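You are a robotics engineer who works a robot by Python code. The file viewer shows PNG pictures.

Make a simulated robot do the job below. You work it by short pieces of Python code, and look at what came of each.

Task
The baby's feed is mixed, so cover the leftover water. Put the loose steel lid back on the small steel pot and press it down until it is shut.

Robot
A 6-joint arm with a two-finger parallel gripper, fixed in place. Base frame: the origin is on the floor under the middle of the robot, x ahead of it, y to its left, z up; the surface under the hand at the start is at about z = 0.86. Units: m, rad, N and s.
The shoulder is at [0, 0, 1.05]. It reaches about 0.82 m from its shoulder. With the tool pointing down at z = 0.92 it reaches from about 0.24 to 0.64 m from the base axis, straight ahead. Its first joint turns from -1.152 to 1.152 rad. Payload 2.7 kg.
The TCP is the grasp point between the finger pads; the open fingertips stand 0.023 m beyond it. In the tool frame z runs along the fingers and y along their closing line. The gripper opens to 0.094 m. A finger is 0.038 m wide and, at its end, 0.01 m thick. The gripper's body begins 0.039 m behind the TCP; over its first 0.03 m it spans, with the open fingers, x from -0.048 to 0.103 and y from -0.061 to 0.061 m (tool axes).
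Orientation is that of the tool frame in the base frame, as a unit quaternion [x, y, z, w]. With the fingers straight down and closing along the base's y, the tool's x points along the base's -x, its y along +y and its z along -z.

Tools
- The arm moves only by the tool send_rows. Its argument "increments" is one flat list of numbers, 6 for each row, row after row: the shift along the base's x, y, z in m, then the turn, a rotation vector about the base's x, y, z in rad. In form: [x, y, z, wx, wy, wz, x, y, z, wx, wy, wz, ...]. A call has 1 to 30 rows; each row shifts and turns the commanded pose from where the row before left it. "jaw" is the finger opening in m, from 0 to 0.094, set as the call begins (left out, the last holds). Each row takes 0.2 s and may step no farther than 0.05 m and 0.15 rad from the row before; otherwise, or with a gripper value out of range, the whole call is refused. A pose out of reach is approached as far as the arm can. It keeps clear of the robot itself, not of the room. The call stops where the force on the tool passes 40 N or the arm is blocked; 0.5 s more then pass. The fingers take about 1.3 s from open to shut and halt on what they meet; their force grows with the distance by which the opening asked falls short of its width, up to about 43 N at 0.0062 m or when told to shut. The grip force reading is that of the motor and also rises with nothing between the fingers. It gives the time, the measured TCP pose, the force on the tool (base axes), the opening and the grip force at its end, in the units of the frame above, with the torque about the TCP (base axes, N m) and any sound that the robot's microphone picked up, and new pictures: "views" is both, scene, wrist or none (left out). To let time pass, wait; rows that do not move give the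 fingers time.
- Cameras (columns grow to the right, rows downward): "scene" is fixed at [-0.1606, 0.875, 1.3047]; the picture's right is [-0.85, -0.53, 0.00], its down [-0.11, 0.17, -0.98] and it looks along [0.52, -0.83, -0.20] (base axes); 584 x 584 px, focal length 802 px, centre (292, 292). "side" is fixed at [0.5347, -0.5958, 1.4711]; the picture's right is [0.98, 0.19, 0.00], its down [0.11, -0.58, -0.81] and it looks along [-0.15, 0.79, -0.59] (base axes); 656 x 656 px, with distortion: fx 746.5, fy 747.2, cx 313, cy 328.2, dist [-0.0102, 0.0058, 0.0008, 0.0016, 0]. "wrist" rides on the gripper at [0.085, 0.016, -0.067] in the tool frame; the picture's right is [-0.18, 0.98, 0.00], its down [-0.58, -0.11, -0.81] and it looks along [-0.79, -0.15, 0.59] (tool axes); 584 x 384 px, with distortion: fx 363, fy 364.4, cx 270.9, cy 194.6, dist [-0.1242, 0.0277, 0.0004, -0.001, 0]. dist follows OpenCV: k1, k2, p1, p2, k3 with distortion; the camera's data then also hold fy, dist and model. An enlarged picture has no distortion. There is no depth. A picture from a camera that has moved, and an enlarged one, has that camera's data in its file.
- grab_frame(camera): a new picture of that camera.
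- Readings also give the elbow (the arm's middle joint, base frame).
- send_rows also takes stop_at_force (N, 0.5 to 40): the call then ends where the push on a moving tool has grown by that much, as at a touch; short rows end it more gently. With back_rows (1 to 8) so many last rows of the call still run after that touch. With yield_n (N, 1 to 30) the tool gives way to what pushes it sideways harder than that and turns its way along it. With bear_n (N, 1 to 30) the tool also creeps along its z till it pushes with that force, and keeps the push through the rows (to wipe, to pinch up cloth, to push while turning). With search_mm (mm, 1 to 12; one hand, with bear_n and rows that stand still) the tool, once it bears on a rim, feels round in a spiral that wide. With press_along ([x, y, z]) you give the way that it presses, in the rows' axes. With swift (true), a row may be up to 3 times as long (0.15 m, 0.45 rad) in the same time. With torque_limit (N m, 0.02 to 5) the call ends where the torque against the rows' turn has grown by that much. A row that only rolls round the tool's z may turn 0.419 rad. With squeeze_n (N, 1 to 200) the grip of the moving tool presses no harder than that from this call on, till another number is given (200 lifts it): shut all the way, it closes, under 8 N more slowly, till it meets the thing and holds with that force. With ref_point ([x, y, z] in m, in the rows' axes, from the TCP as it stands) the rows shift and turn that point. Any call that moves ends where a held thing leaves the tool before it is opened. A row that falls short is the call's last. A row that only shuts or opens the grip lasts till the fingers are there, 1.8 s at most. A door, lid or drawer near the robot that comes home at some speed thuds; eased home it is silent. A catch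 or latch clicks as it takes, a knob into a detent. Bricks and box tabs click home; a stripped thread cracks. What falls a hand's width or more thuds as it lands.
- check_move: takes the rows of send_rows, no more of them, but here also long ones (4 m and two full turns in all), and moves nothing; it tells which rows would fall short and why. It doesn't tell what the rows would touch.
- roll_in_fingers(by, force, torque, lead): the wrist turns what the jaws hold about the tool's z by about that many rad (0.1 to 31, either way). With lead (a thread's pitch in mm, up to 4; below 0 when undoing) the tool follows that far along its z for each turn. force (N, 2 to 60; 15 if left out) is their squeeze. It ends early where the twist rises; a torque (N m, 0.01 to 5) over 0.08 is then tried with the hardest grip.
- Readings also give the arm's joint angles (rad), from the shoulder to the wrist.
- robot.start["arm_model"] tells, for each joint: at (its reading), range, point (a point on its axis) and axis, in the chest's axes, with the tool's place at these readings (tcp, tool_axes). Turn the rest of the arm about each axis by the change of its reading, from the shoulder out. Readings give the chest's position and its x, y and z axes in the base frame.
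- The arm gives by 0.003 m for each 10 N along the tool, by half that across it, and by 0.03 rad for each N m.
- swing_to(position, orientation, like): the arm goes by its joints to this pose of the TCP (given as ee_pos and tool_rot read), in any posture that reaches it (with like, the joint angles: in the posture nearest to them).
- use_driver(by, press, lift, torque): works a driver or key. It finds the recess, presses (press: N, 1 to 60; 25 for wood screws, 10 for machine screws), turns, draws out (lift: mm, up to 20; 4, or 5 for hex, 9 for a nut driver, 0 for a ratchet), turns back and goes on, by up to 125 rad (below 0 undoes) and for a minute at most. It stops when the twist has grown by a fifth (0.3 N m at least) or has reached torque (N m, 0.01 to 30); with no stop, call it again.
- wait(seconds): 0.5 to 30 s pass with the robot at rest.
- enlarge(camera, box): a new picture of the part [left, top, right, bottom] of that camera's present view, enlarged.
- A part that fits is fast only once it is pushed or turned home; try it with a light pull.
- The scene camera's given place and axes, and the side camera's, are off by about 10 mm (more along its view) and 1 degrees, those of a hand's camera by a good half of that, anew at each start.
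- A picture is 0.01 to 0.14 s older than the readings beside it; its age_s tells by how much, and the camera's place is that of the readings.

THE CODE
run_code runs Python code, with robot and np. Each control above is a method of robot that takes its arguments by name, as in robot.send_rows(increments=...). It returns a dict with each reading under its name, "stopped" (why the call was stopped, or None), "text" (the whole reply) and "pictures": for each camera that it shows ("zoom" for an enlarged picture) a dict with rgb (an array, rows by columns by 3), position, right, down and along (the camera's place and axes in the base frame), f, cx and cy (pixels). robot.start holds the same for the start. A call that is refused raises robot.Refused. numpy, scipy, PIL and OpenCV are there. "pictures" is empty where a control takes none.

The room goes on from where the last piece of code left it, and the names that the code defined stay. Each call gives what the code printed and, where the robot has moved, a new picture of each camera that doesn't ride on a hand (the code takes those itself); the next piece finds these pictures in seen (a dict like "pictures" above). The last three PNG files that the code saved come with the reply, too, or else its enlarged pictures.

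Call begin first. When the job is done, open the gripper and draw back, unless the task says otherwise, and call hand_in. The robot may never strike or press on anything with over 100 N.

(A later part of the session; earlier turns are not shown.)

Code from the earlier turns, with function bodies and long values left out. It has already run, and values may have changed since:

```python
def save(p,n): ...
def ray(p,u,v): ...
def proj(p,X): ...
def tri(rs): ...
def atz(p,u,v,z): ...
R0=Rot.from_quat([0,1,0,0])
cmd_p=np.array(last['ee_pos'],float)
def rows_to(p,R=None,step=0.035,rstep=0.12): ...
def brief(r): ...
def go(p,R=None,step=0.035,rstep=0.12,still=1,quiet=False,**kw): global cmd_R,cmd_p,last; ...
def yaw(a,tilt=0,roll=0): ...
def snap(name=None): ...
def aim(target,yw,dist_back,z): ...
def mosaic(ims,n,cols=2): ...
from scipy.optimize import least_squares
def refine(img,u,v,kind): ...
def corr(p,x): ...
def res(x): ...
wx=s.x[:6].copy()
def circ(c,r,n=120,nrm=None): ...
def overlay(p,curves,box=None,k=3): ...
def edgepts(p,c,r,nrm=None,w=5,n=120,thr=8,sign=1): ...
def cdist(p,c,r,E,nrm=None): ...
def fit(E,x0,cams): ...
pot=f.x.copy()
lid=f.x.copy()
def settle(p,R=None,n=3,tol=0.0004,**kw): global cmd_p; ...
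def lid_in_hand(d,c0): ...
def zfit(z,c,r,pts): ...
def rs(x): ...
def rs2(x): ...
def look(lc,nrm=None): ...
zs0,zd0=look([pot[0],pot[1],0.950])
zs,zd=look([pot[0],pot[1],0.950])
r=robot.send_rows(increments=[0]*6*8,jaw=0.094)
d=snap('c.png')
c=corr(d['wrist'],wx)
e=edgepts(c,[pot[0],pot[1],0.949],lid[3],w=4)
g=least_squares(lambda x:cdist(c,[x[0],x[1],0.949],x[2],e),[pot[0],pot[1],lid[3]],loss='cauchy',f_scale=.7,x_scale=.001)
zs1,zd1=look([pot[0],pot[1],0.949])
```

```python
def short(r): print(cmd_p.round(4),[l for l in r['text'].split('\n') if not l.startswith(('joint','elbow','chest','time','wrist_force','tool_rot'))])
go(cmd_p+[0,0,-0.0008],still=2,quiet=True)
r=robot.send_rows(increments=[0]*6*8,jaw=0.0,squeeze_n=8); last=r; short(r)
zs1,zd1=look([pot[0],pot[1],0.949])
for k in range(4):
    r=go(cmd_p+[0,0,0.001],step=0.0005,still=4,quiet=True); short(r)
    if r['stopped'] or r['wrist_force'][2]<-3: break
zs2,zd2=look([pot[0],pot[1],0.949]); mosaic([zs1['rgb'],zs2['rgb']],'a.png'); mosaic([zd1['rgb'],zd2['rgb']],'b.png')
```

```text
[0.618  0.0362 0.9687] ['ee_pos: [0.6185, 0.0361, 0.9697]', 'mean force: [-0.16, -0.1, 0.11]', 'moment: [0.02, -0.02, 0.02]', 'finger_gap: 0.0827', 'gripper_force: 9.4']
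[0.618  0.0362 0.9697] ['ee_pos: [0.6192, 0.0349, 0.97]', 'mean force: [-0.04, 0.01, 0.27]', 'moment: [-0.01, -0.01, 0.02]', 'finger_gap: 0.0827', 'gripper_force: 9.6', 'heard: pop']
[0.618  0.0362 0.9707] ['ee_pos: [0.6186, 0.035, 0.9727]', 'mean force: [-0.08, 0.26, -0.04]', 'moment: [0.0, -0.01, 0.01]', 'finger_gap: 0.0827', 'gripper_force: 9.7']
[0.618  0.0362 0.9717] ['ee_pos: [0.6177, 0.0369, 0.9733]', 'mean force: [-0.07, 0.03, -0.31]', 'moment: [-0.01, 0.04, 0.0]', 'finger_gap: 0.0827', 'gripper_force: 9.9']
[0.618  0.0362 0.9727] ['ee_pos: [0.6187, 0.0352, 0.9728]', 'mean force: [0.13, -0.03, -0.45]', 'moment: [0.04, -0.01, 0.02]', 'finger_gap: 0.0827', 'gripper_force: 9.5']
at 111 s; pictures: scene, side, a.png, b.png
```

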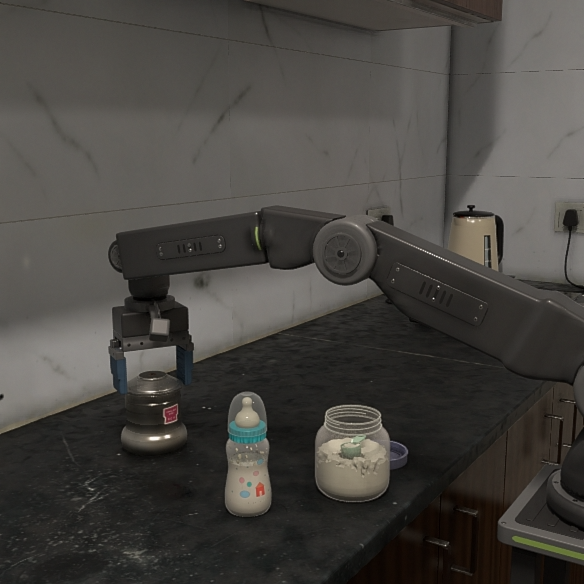

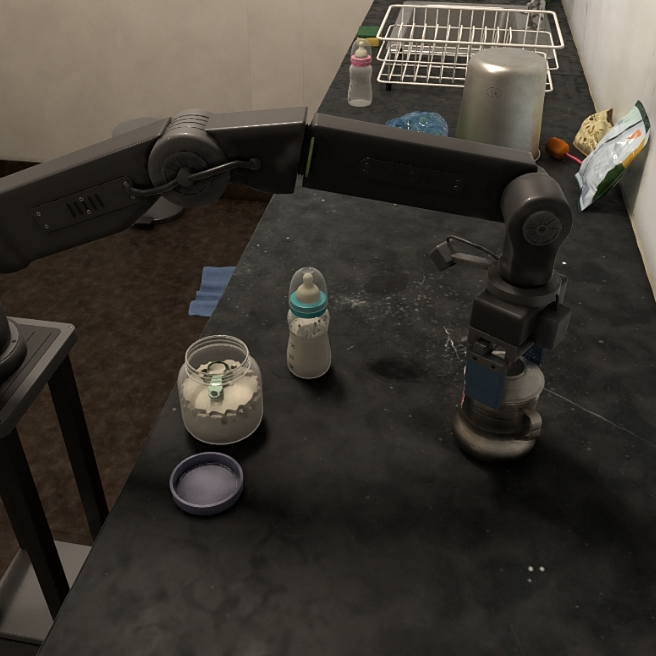

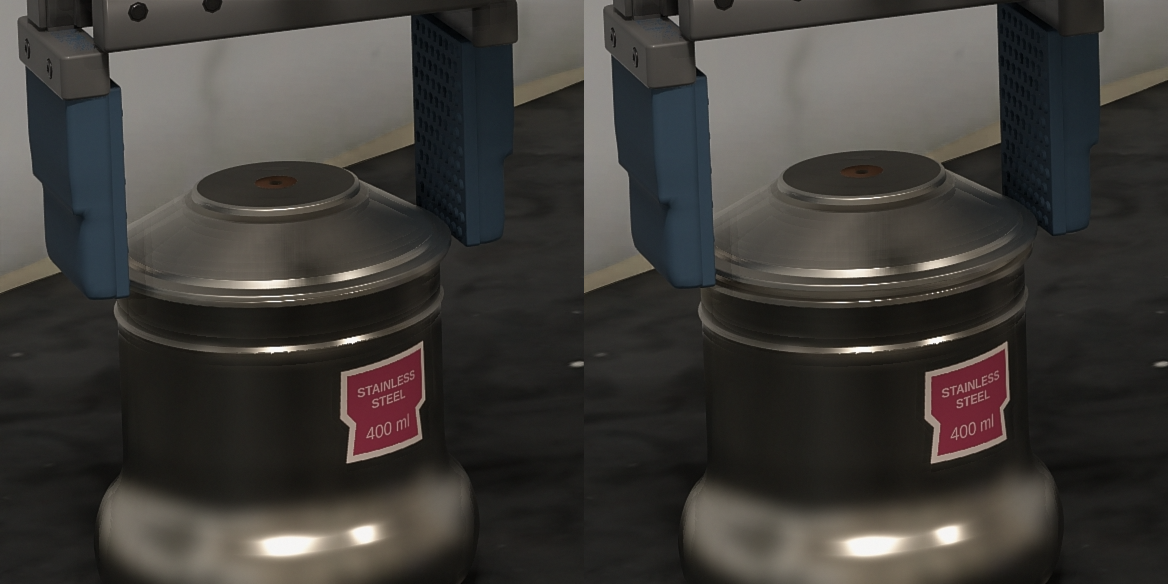

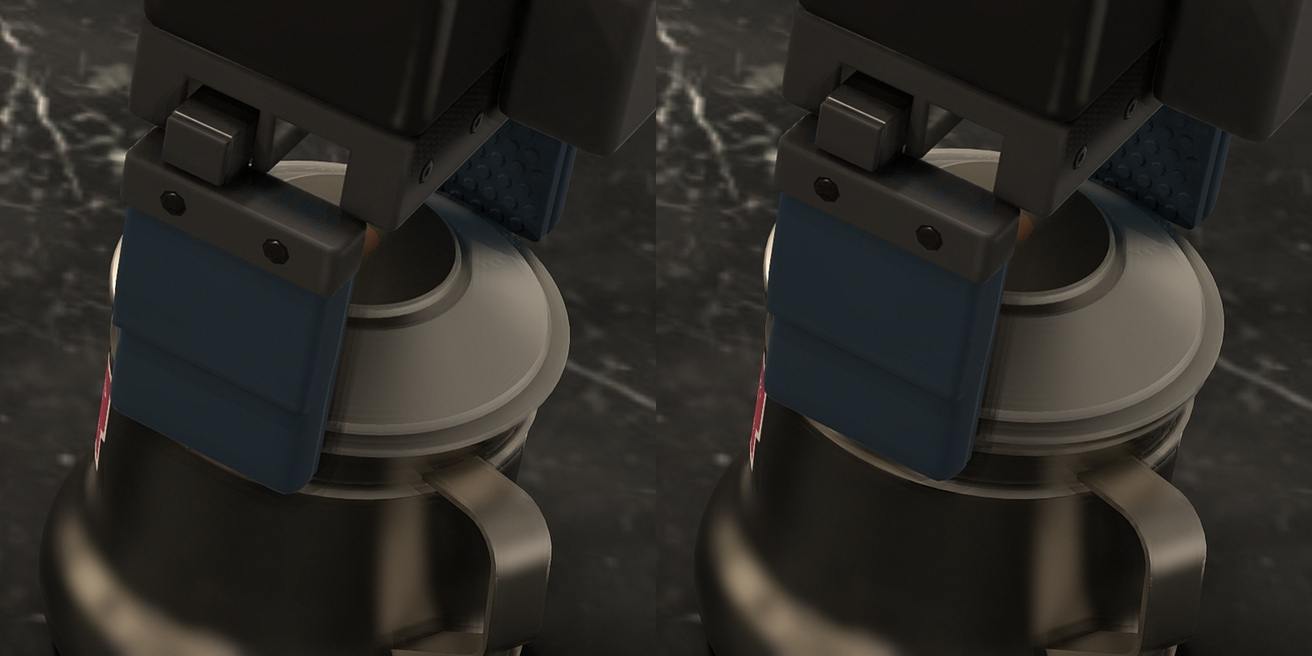

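```python
for k in range(7):
    r=go(cmd_p+[0,0.00005,-0.001],step=0.0005,still=3,quiet=True); short(r)
    if r['stopped'] or r['wrist_force'][2]>4: break
zs2,zd2=look([pot[0],pot[1],0.949]); mosaic([zs1['rgb'],zs2['rgb']],'a.png'); mosaic([zd1['rgb'],zd2['rgb']],'b.png')
```

```text
[0.618  0.0363 0.9717] ['ee_pos: [0.6184, 0.0354, 0.9715]', 'mean force: [0.16, 0.06, -0.49]', 'moment: [0.03, 0.03, -0.02]', 'finger_gap: 0.0827', 'gripper_force: 9.9']
[0.618  0.0363 0.9707] ['ee_pos: [0.6184, 0.0354, 0.9715]', 'mean force: [-0.01, -0.14, -0.34]', 'moment: [-0.02, 0.01, -0.01]', 'finger_gap: 0.0827', 'gripper_force: 9.7']
[0.618  0.0364 0.9697] ['ee_pos: [0.6184, 0.0368, 0.9707]', 'mean force: [-0.21, 0.14, -0.23]', 'moment: [0.02, 0.0, 0.01]', 'finger_gap: 0.0827', 'gripper_force: 9.7']
[0.618  0.0364 0.9687] ['ee_pos: [0.6179, 0.0363, 0.9713]', 'mean force: [-0.15, -0.04, 1.17]', 'moment: [-0.01, -0.06, -0.03]', 'finger_gap: 0.0827', 'gripper_force: 9.4']
[0.618  0.0365 0.9677] ['ee_pos: [0.6179, 0.0363, 0.9713]', 'mean force: [-0.57, -0.21, 3.57]', 'moment: [-0.03, 0.02, 0.0]', 'finger_gap: 0.0827', 'gripper_force: 9.3']
[0.618  0.0365 0.9667] ['ee_pos: [0.6182, 0.0361, 0.9713]', 'mean force: [-0.5, 0.23, 4.11]', 'moment: [-0.02, -0.03, 0.03]', 'finger_gap: 0.0827', 'gripper_force: 9.3']
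[0.618  0.0366 0.9657] ['ee_pos: [0.6183, 0.0361, 0.9713]', 'mean force: [-0.52, 0.35, 5.45]', 'moment: [-0.04, 0.05, -0.01]', 'finger_gap: 0.0827', 'gripper_force: 9.6']
at 120 s; pictures: scene, side, a.png, b.png
```

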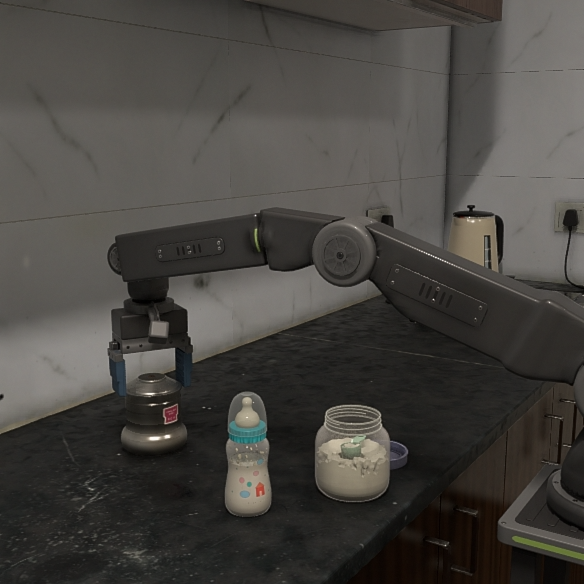

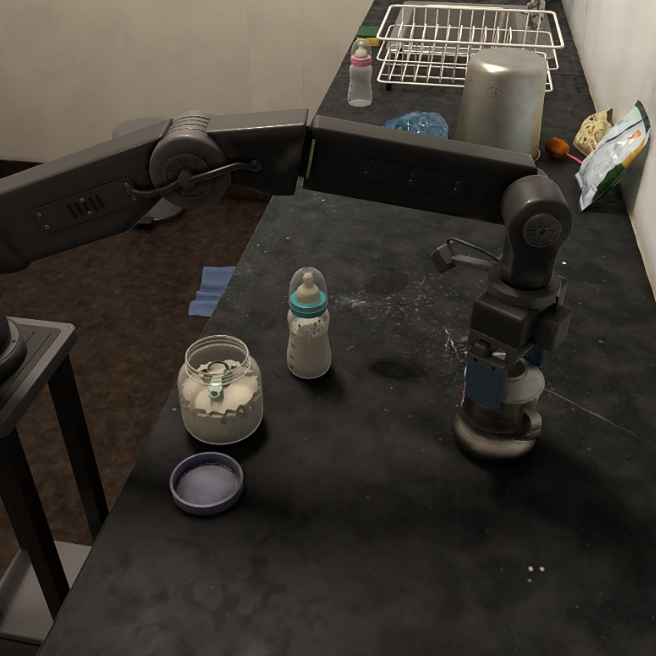

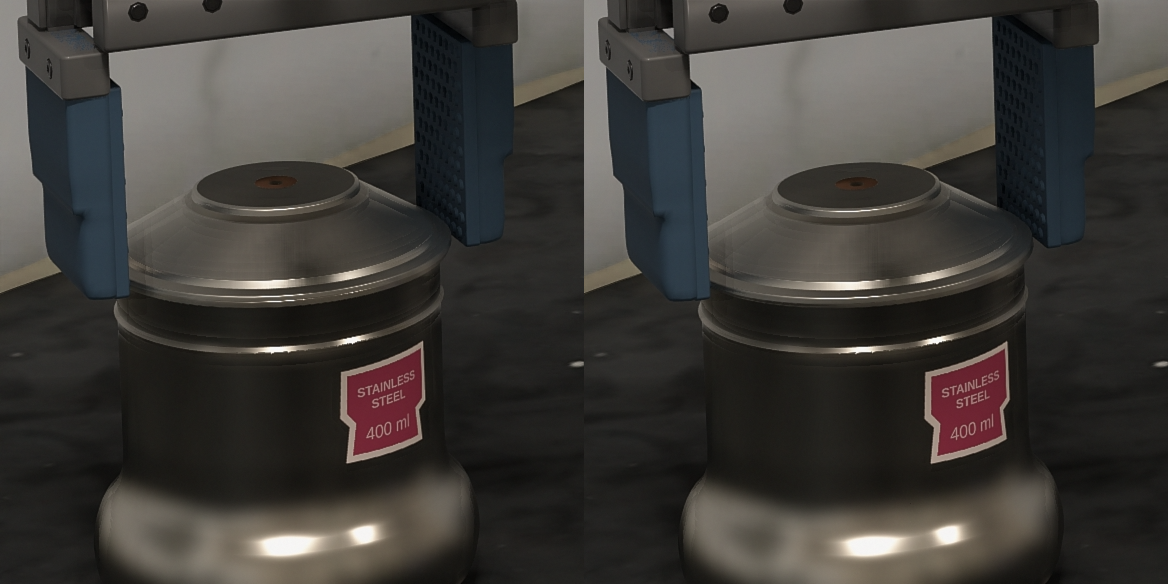

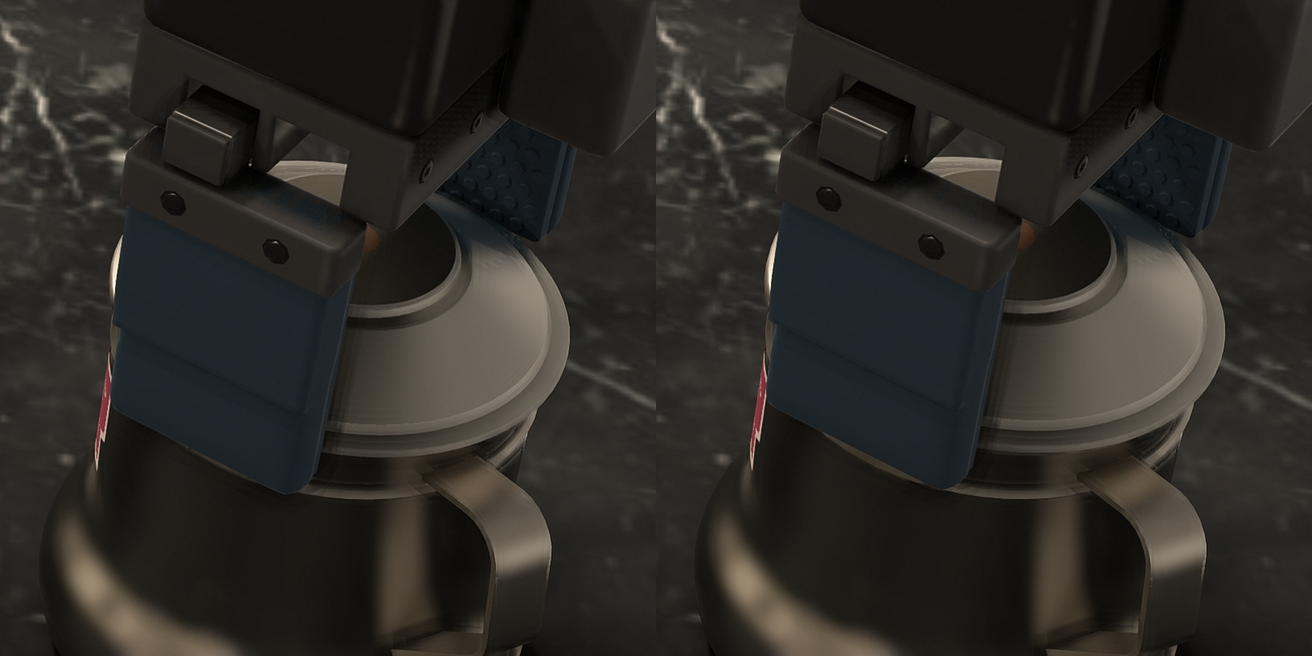

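```python
r=go(cmd_p+[0,-0.0006,0.0025],step=0.001,still=3,quiet=True); short(r)
zs2,zd2=look([pot[0],pot[1],0.949])
r=robot.send_rows(increments=[0]*6*5,jaw=0.094); last=r; short(r)
r=go([0.6178,0.0362,1.012],step=0.006,still=2,quiet=True); short(r)
zs3,zd3=look([pot[0],pot[1],0.949]); mosaic([zs0['rgb'],zs1['rgb'],zs2['rgb'],zs3['rgb']],'a.png'); mosaic([zd0['rgb'],zd1['rgb'],zd2['rgb'],zd3['rgb']],'b.png')
```

```text
[0.618  0.036  0.9682] ['ee_pos: [0.6184, 0.0373, 0.9708]', 'mean force: [1.19, 0.64, 2.31]', 'moment: [0.01, -0.02, 0.01]', 'finger_gap: 0.0827', 'gripper_force: 9.5']
[0.618  0.036  0.9682] ['ee_pos: [0.6182, 0.0372, 0.9704]', 'mean force: [0.26, -0.03, 0.53]', 'moment: [-0.02, -0.01, 0.0]', 'finger_gap: 0.0935', 'gripper_force: 0.1', 'heard: snap']
[0.6178 0.0362 1.012 ] ['ee_pos: [0.6182, 0.0354, 1.0109]', 'mean force: [0.1, 0.36, 0.11]', 'moment: [-0.01, -0.04, 0.0]', 'finger_gap: 0.0935', 'gripper_force: 0.0']
at 126 s; pictures: scene, side, a.png, b.png
```

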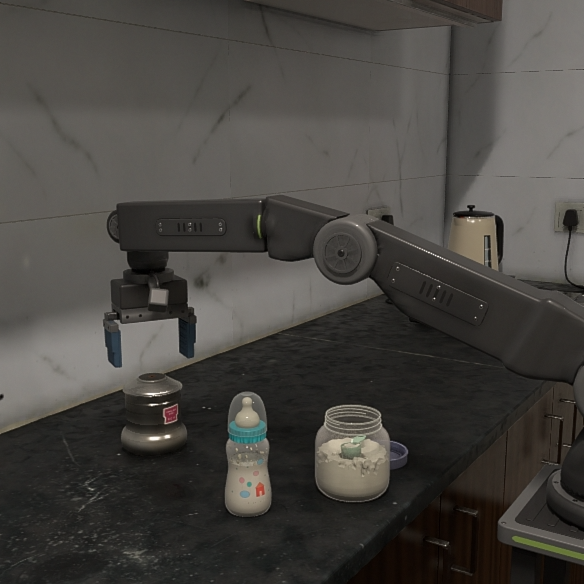

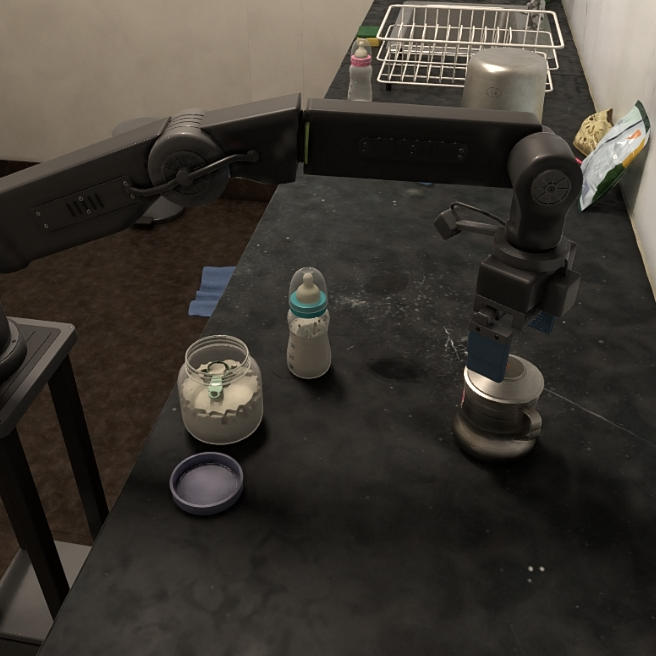

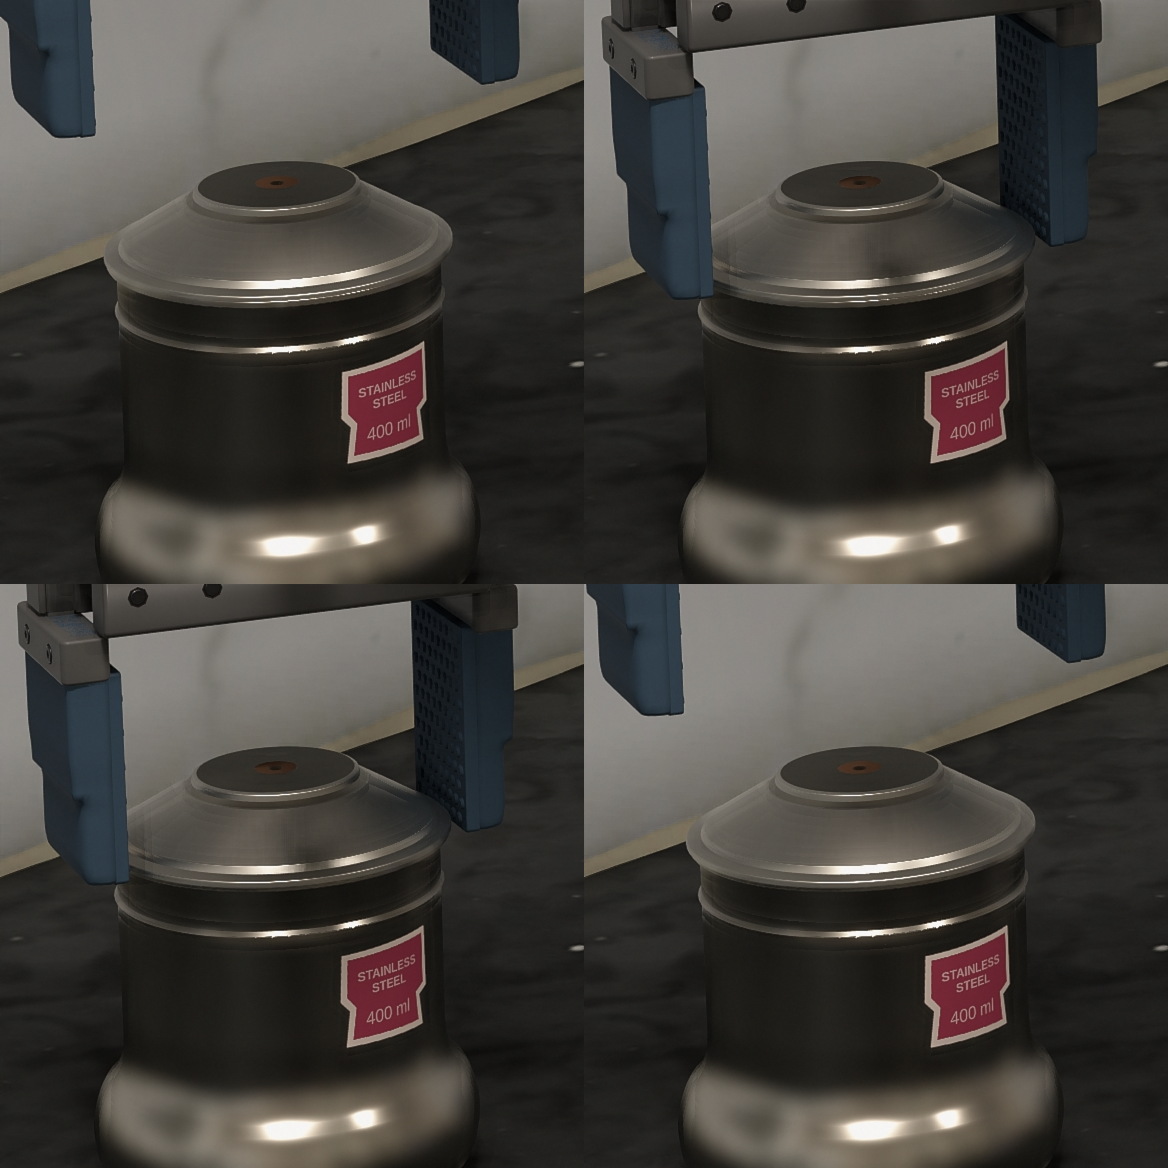

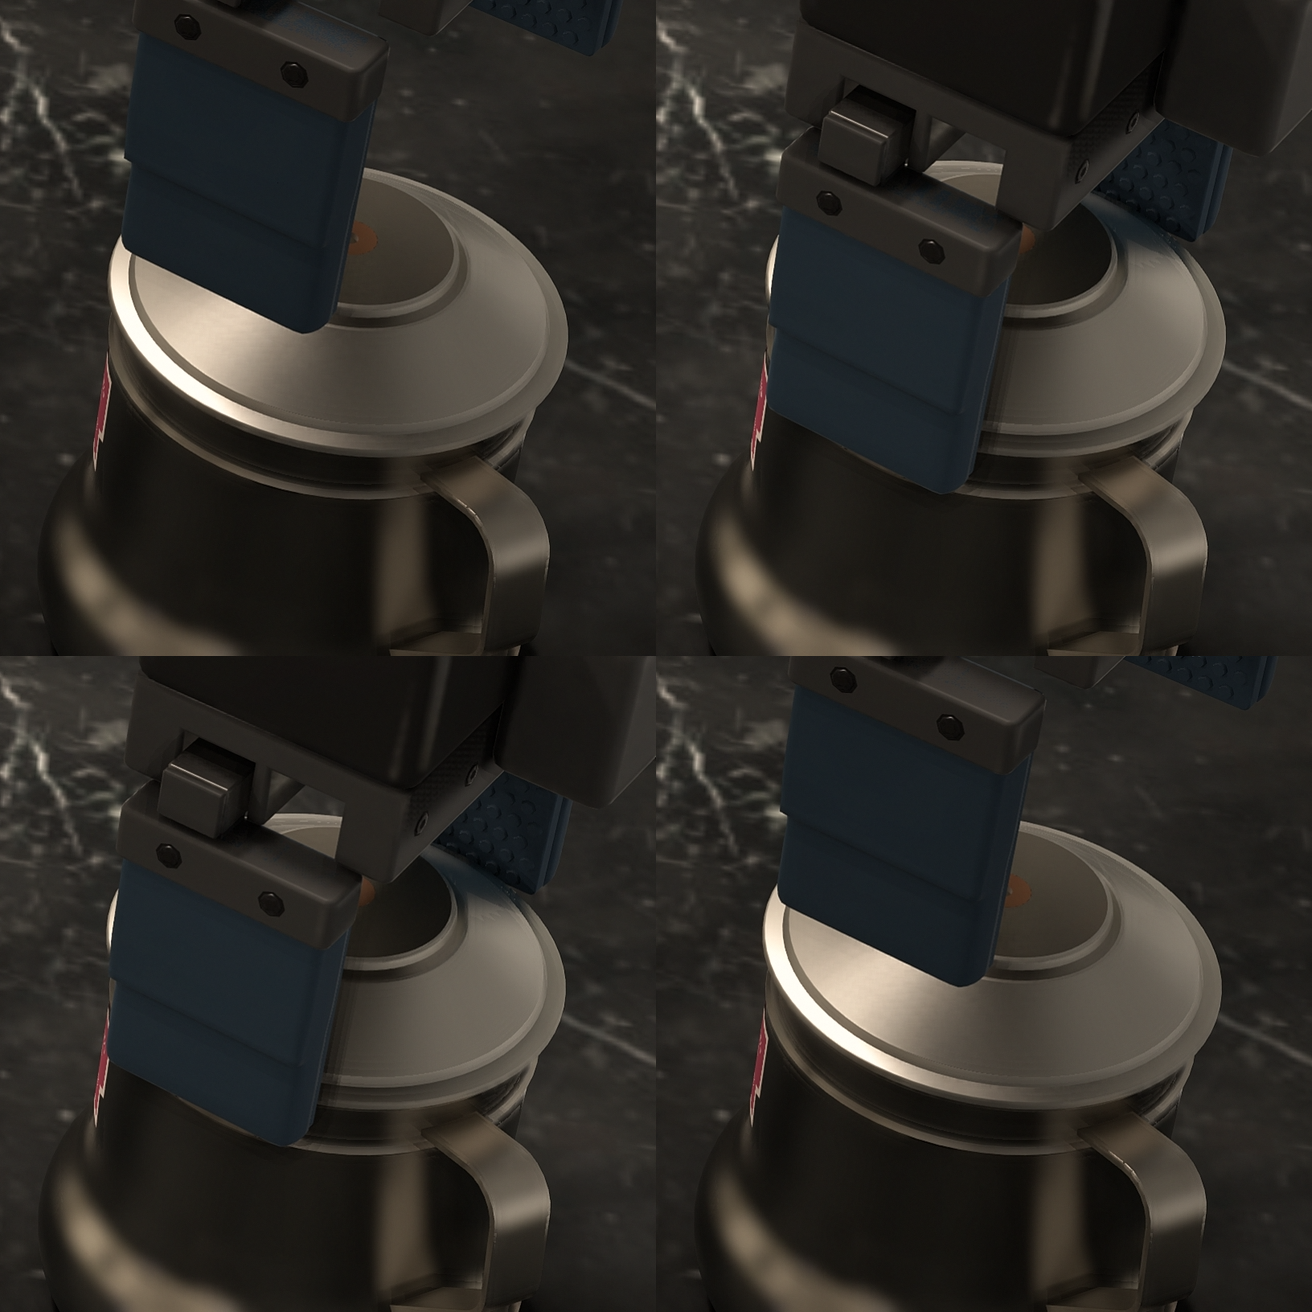

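```python
r=robot.send_rows(increments=[0]*6*8,jaw=0.006,squeeze_n=200); last=r; short(r)
r=go([0.6172,0.0370,0.993],step=0.005,still=2,quiet=True); short(r)
r=go([0.6172,0.0370,0.985],step=0.001,still=3,quiet=True); short(r)
for k in range(7):
    r=go(cmd_p+[-0.0001,0,-0.002],step=0.0007,still=3,quiet=True); short(r)
    if r['stopped'] or r['wrist_force'][2]>22: break
r=go([0.6175,0.0368,0.991],step=0.002,still=1,quiet=True); short(r)
r=go([0.6175,0.0368,1.03],step=0.008,still=2,quiet=True); short(r)
zs3,zd3=look([pot[0],pot[1],0.949]); save(zs3,'a.png'); save(zd3,'b.png')
```

```text
[0.6178 0.0362 1.012 ] ['ee_pos: [0.6183, 0.0353, 1.0108]', 'mean force: [0.02, -0.1, -0.02]', 'moment: [-0.01, 0.0, -0.02]', 'finger_gap: 0.0068', 'gripper_force: 0.0']
[0.6172 0.037  0.993 ] ['ee_pos: [0.6174, 0.0382, 0.9949]', 'mean force: [0.15, 0.05, 0.22]', 'moment: [-0.01, -0.01, 0.05]', 'finger_gap: 0.0068', 'gripper_force: 0.1']
[0.6172 0.037  0.985 ] ['ee_pos: [0.6172, 0.0374, 0.9882]', 'mean force: [-1.96, -0.74, 2.71]', 'moment: [-0.01, 0.09, 0.0]', 'finger_gap: 0.0069', 'gripper_force: 0.9']
[0.6171 0.037  0.983 ] ['ee_pos: [0.6172, 0.0374, 0.9882]', 'mean force: [-3.76, -0.66, 7.11]', 'moment: [0.0, 0.12, -0.01]', 'finger_gap: 0.0069', 'gripper_force: 1.1']
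[0.617 0.037 0.981] ['ee_pos: [0.6172, 0.0373, 0.9881]', 'mean force: [-4.2, -0.42, 10.21]', 'moment: [-0.02, 0.11, -0.01]', 'finger_gap: 0.0069', 'gripper_force: 0.7']
[0.6169 0.037  0.979 ] ['ee_pos: [0.6173, 0.0374, 0.9881]', 'mean force: [-5.06, -0.86, 13.45]', 'moment: [0.03, 0.18, 0.01]', 'finger_gap: 0.0069', 'gripper_force: 0.6']
[0.6168 0.037  0.977 ] ['ee_pos: [0.6172, 0.0373, 0.9881]', 'mean force: [-1.48, 0.06, 14.47]', 'moment: [0.01, 0.2, -0.02]', 'finger_gap: 0.0069', 'gripper_force: 0.8']
[0.6167 0.037  0.975 ] ['ee_pos: [0.6171, 0.0373, 0.9881]', 'mean force: [-0.07, -1.15, 19.23]', 'moment: [0.02, 0.27, -0.01]', 'finger_gap: 0.0069', 'gripper_force: 0.7']
[0.6166 0.037  0.973 ] ['ee_pos: [0.6172, 0.0373, 0.9881]', 'mean force: [-2.22, 0.27, 22.18]', 'moment: [0.03, 0.32, -0.01]', 'finger_gap: 0.0069', 'gripper_force: 0.6']
[0.6175 0.0368 0.991 ] ['ee_pos: [0.6194, 0.0368, 0.9913]', 'moment: [0.01, 0.02, 0.01]', 'finger_gap: 0.0071', 'gripper_force: 0.0']
[0.6175 0.0368 1.03  ] ['ee_pos: [0.6183, 0.0362, 1.0306]', 'mean force: [-0.05, -0.11, -0.08]', 'moment: [0.02, -0.01, -0.01]', 'finger_gap: 0.0071', 'gripper_force: 0.1']
at 146 s; pictures: scene, side, a.png, b.png
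```

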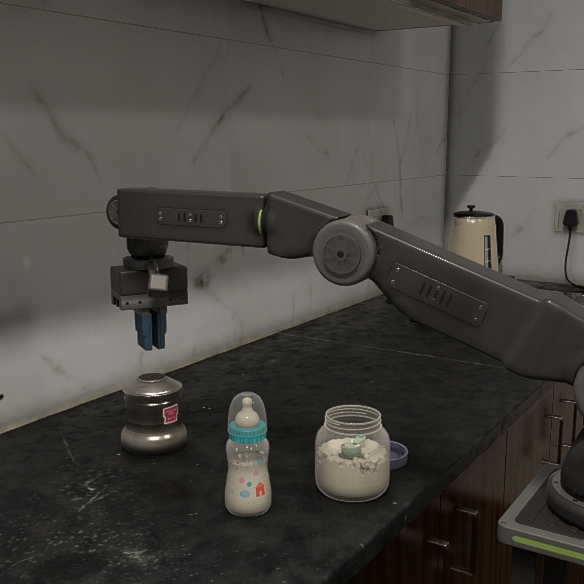

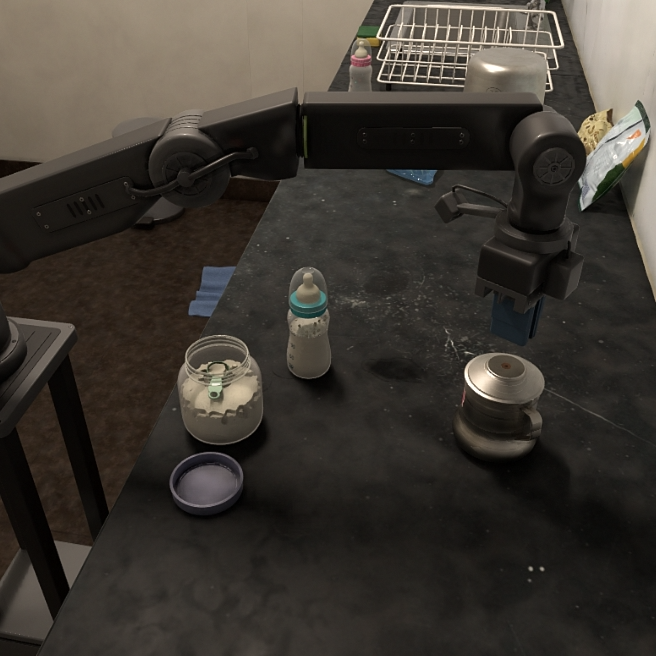

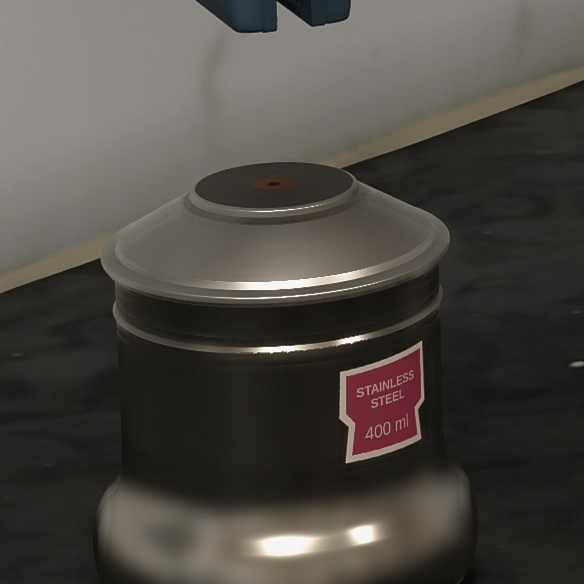

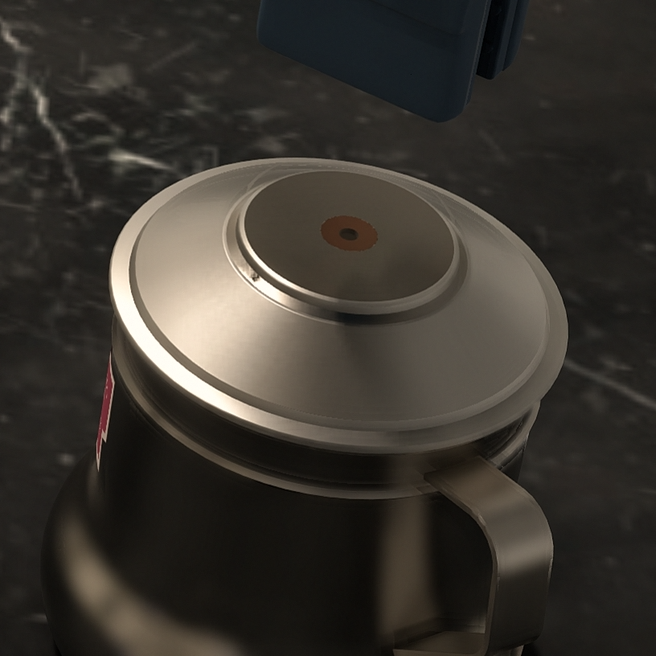

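```python
r=go([0.60,0.02,1.12],step=0.02,still=0,quiet=True,jaw=0.094); short(r)
r=go([0.45,-0.08,1.16],R0,step=0.025,still=3,quiet=True); short(r)
r=robot.wait(seconds=2); print(r['text'])
zs3,zd3=look([pot[0],pot[1],0.949]); save(zs3,'a.png'); save(zd3,'b.png')
```

```text
[0.6  0.02 1.12] ['ee_pos: [0.6039, 0.0245, 1.1029]', 'moment: [-0.03, 0.01, 0.0]', 'finger_gap: 0.0941', 'gripper_force: 0.1', 'out of reach, approached as far as the arm can: row 5 (row 5: the arm is stretched; short by 0.018 m and 0.0 rad)']
[ 0.45 -0.08  1.16] ['ee_pos: [0.4516, -0.0763, 1.1413]', 'mean force: [0.04, -0.28, 0.06]', 'moment: [0.0, 0.0, 0.01]', 'finger_gap: 0.0941', 'gripper_force: 0.0']
time: 151.9
ee_pos: [0.4517, -0.0761, 1.1414]
tool_rot: [0.001, 1.0, 0.001, 0.001]
wrist_force: [0.6, -0.2, -0.3]
mean force: [0.13, 0.18, -0.04]
moment: [0.0, -0.01, -0.04]
finger_gap: 0.0941
gripper_force: 0.0
joint angles: [0.061, 0.346, 0.0, 1.4, 0.002, 1.395, -0.059]
elbow: [0.1353, -0.0109, 1.3396]
chest position: [-0.0003, -0.0001, 1.0502]
chest axes: [[1.0, 0.0, 0.0], [0.0, 1.0, 0.0], [0.0, 0.0, 1.0]]
at 152 s; pictures: scene, side, a.png, b.png
```

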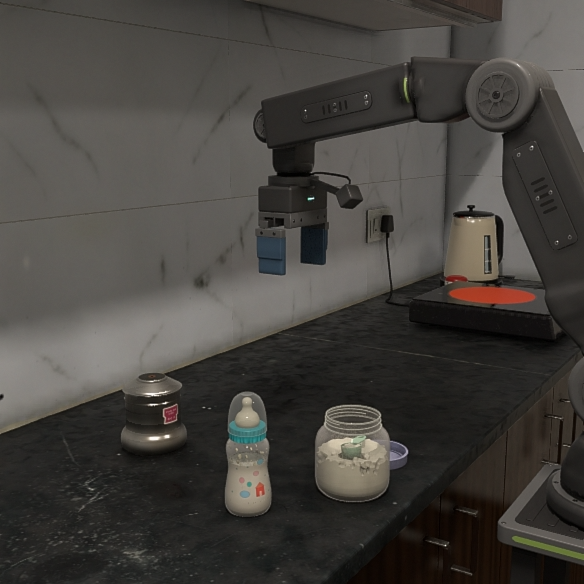

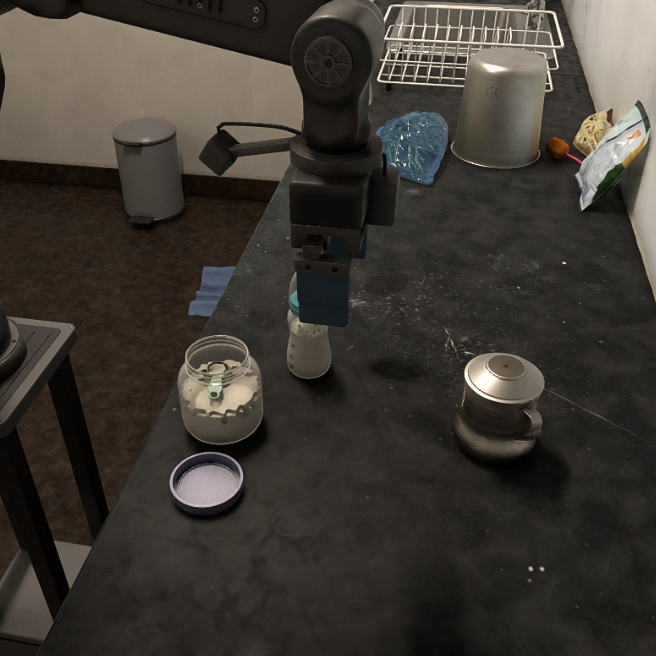

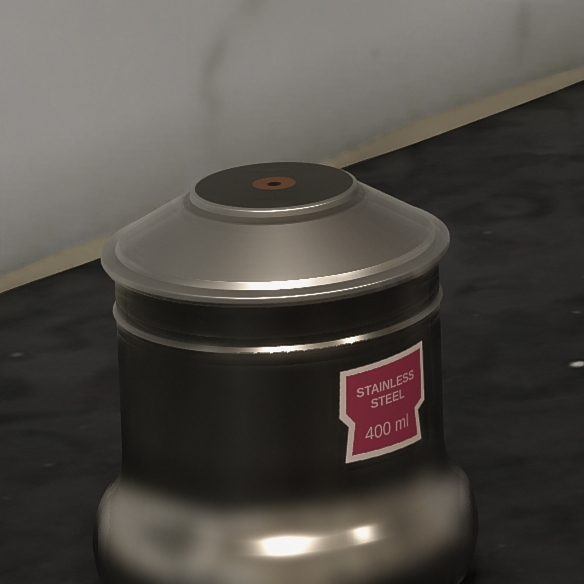

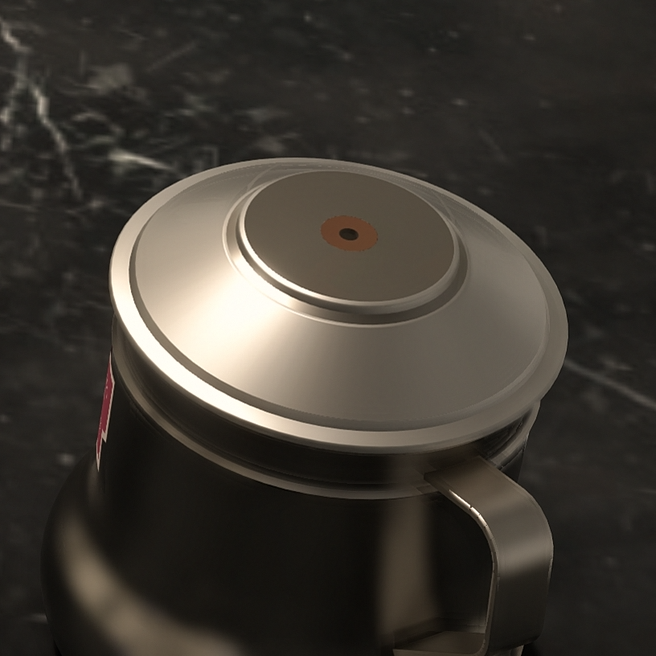

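Request:
hand_in()

```text
Handed in.
```

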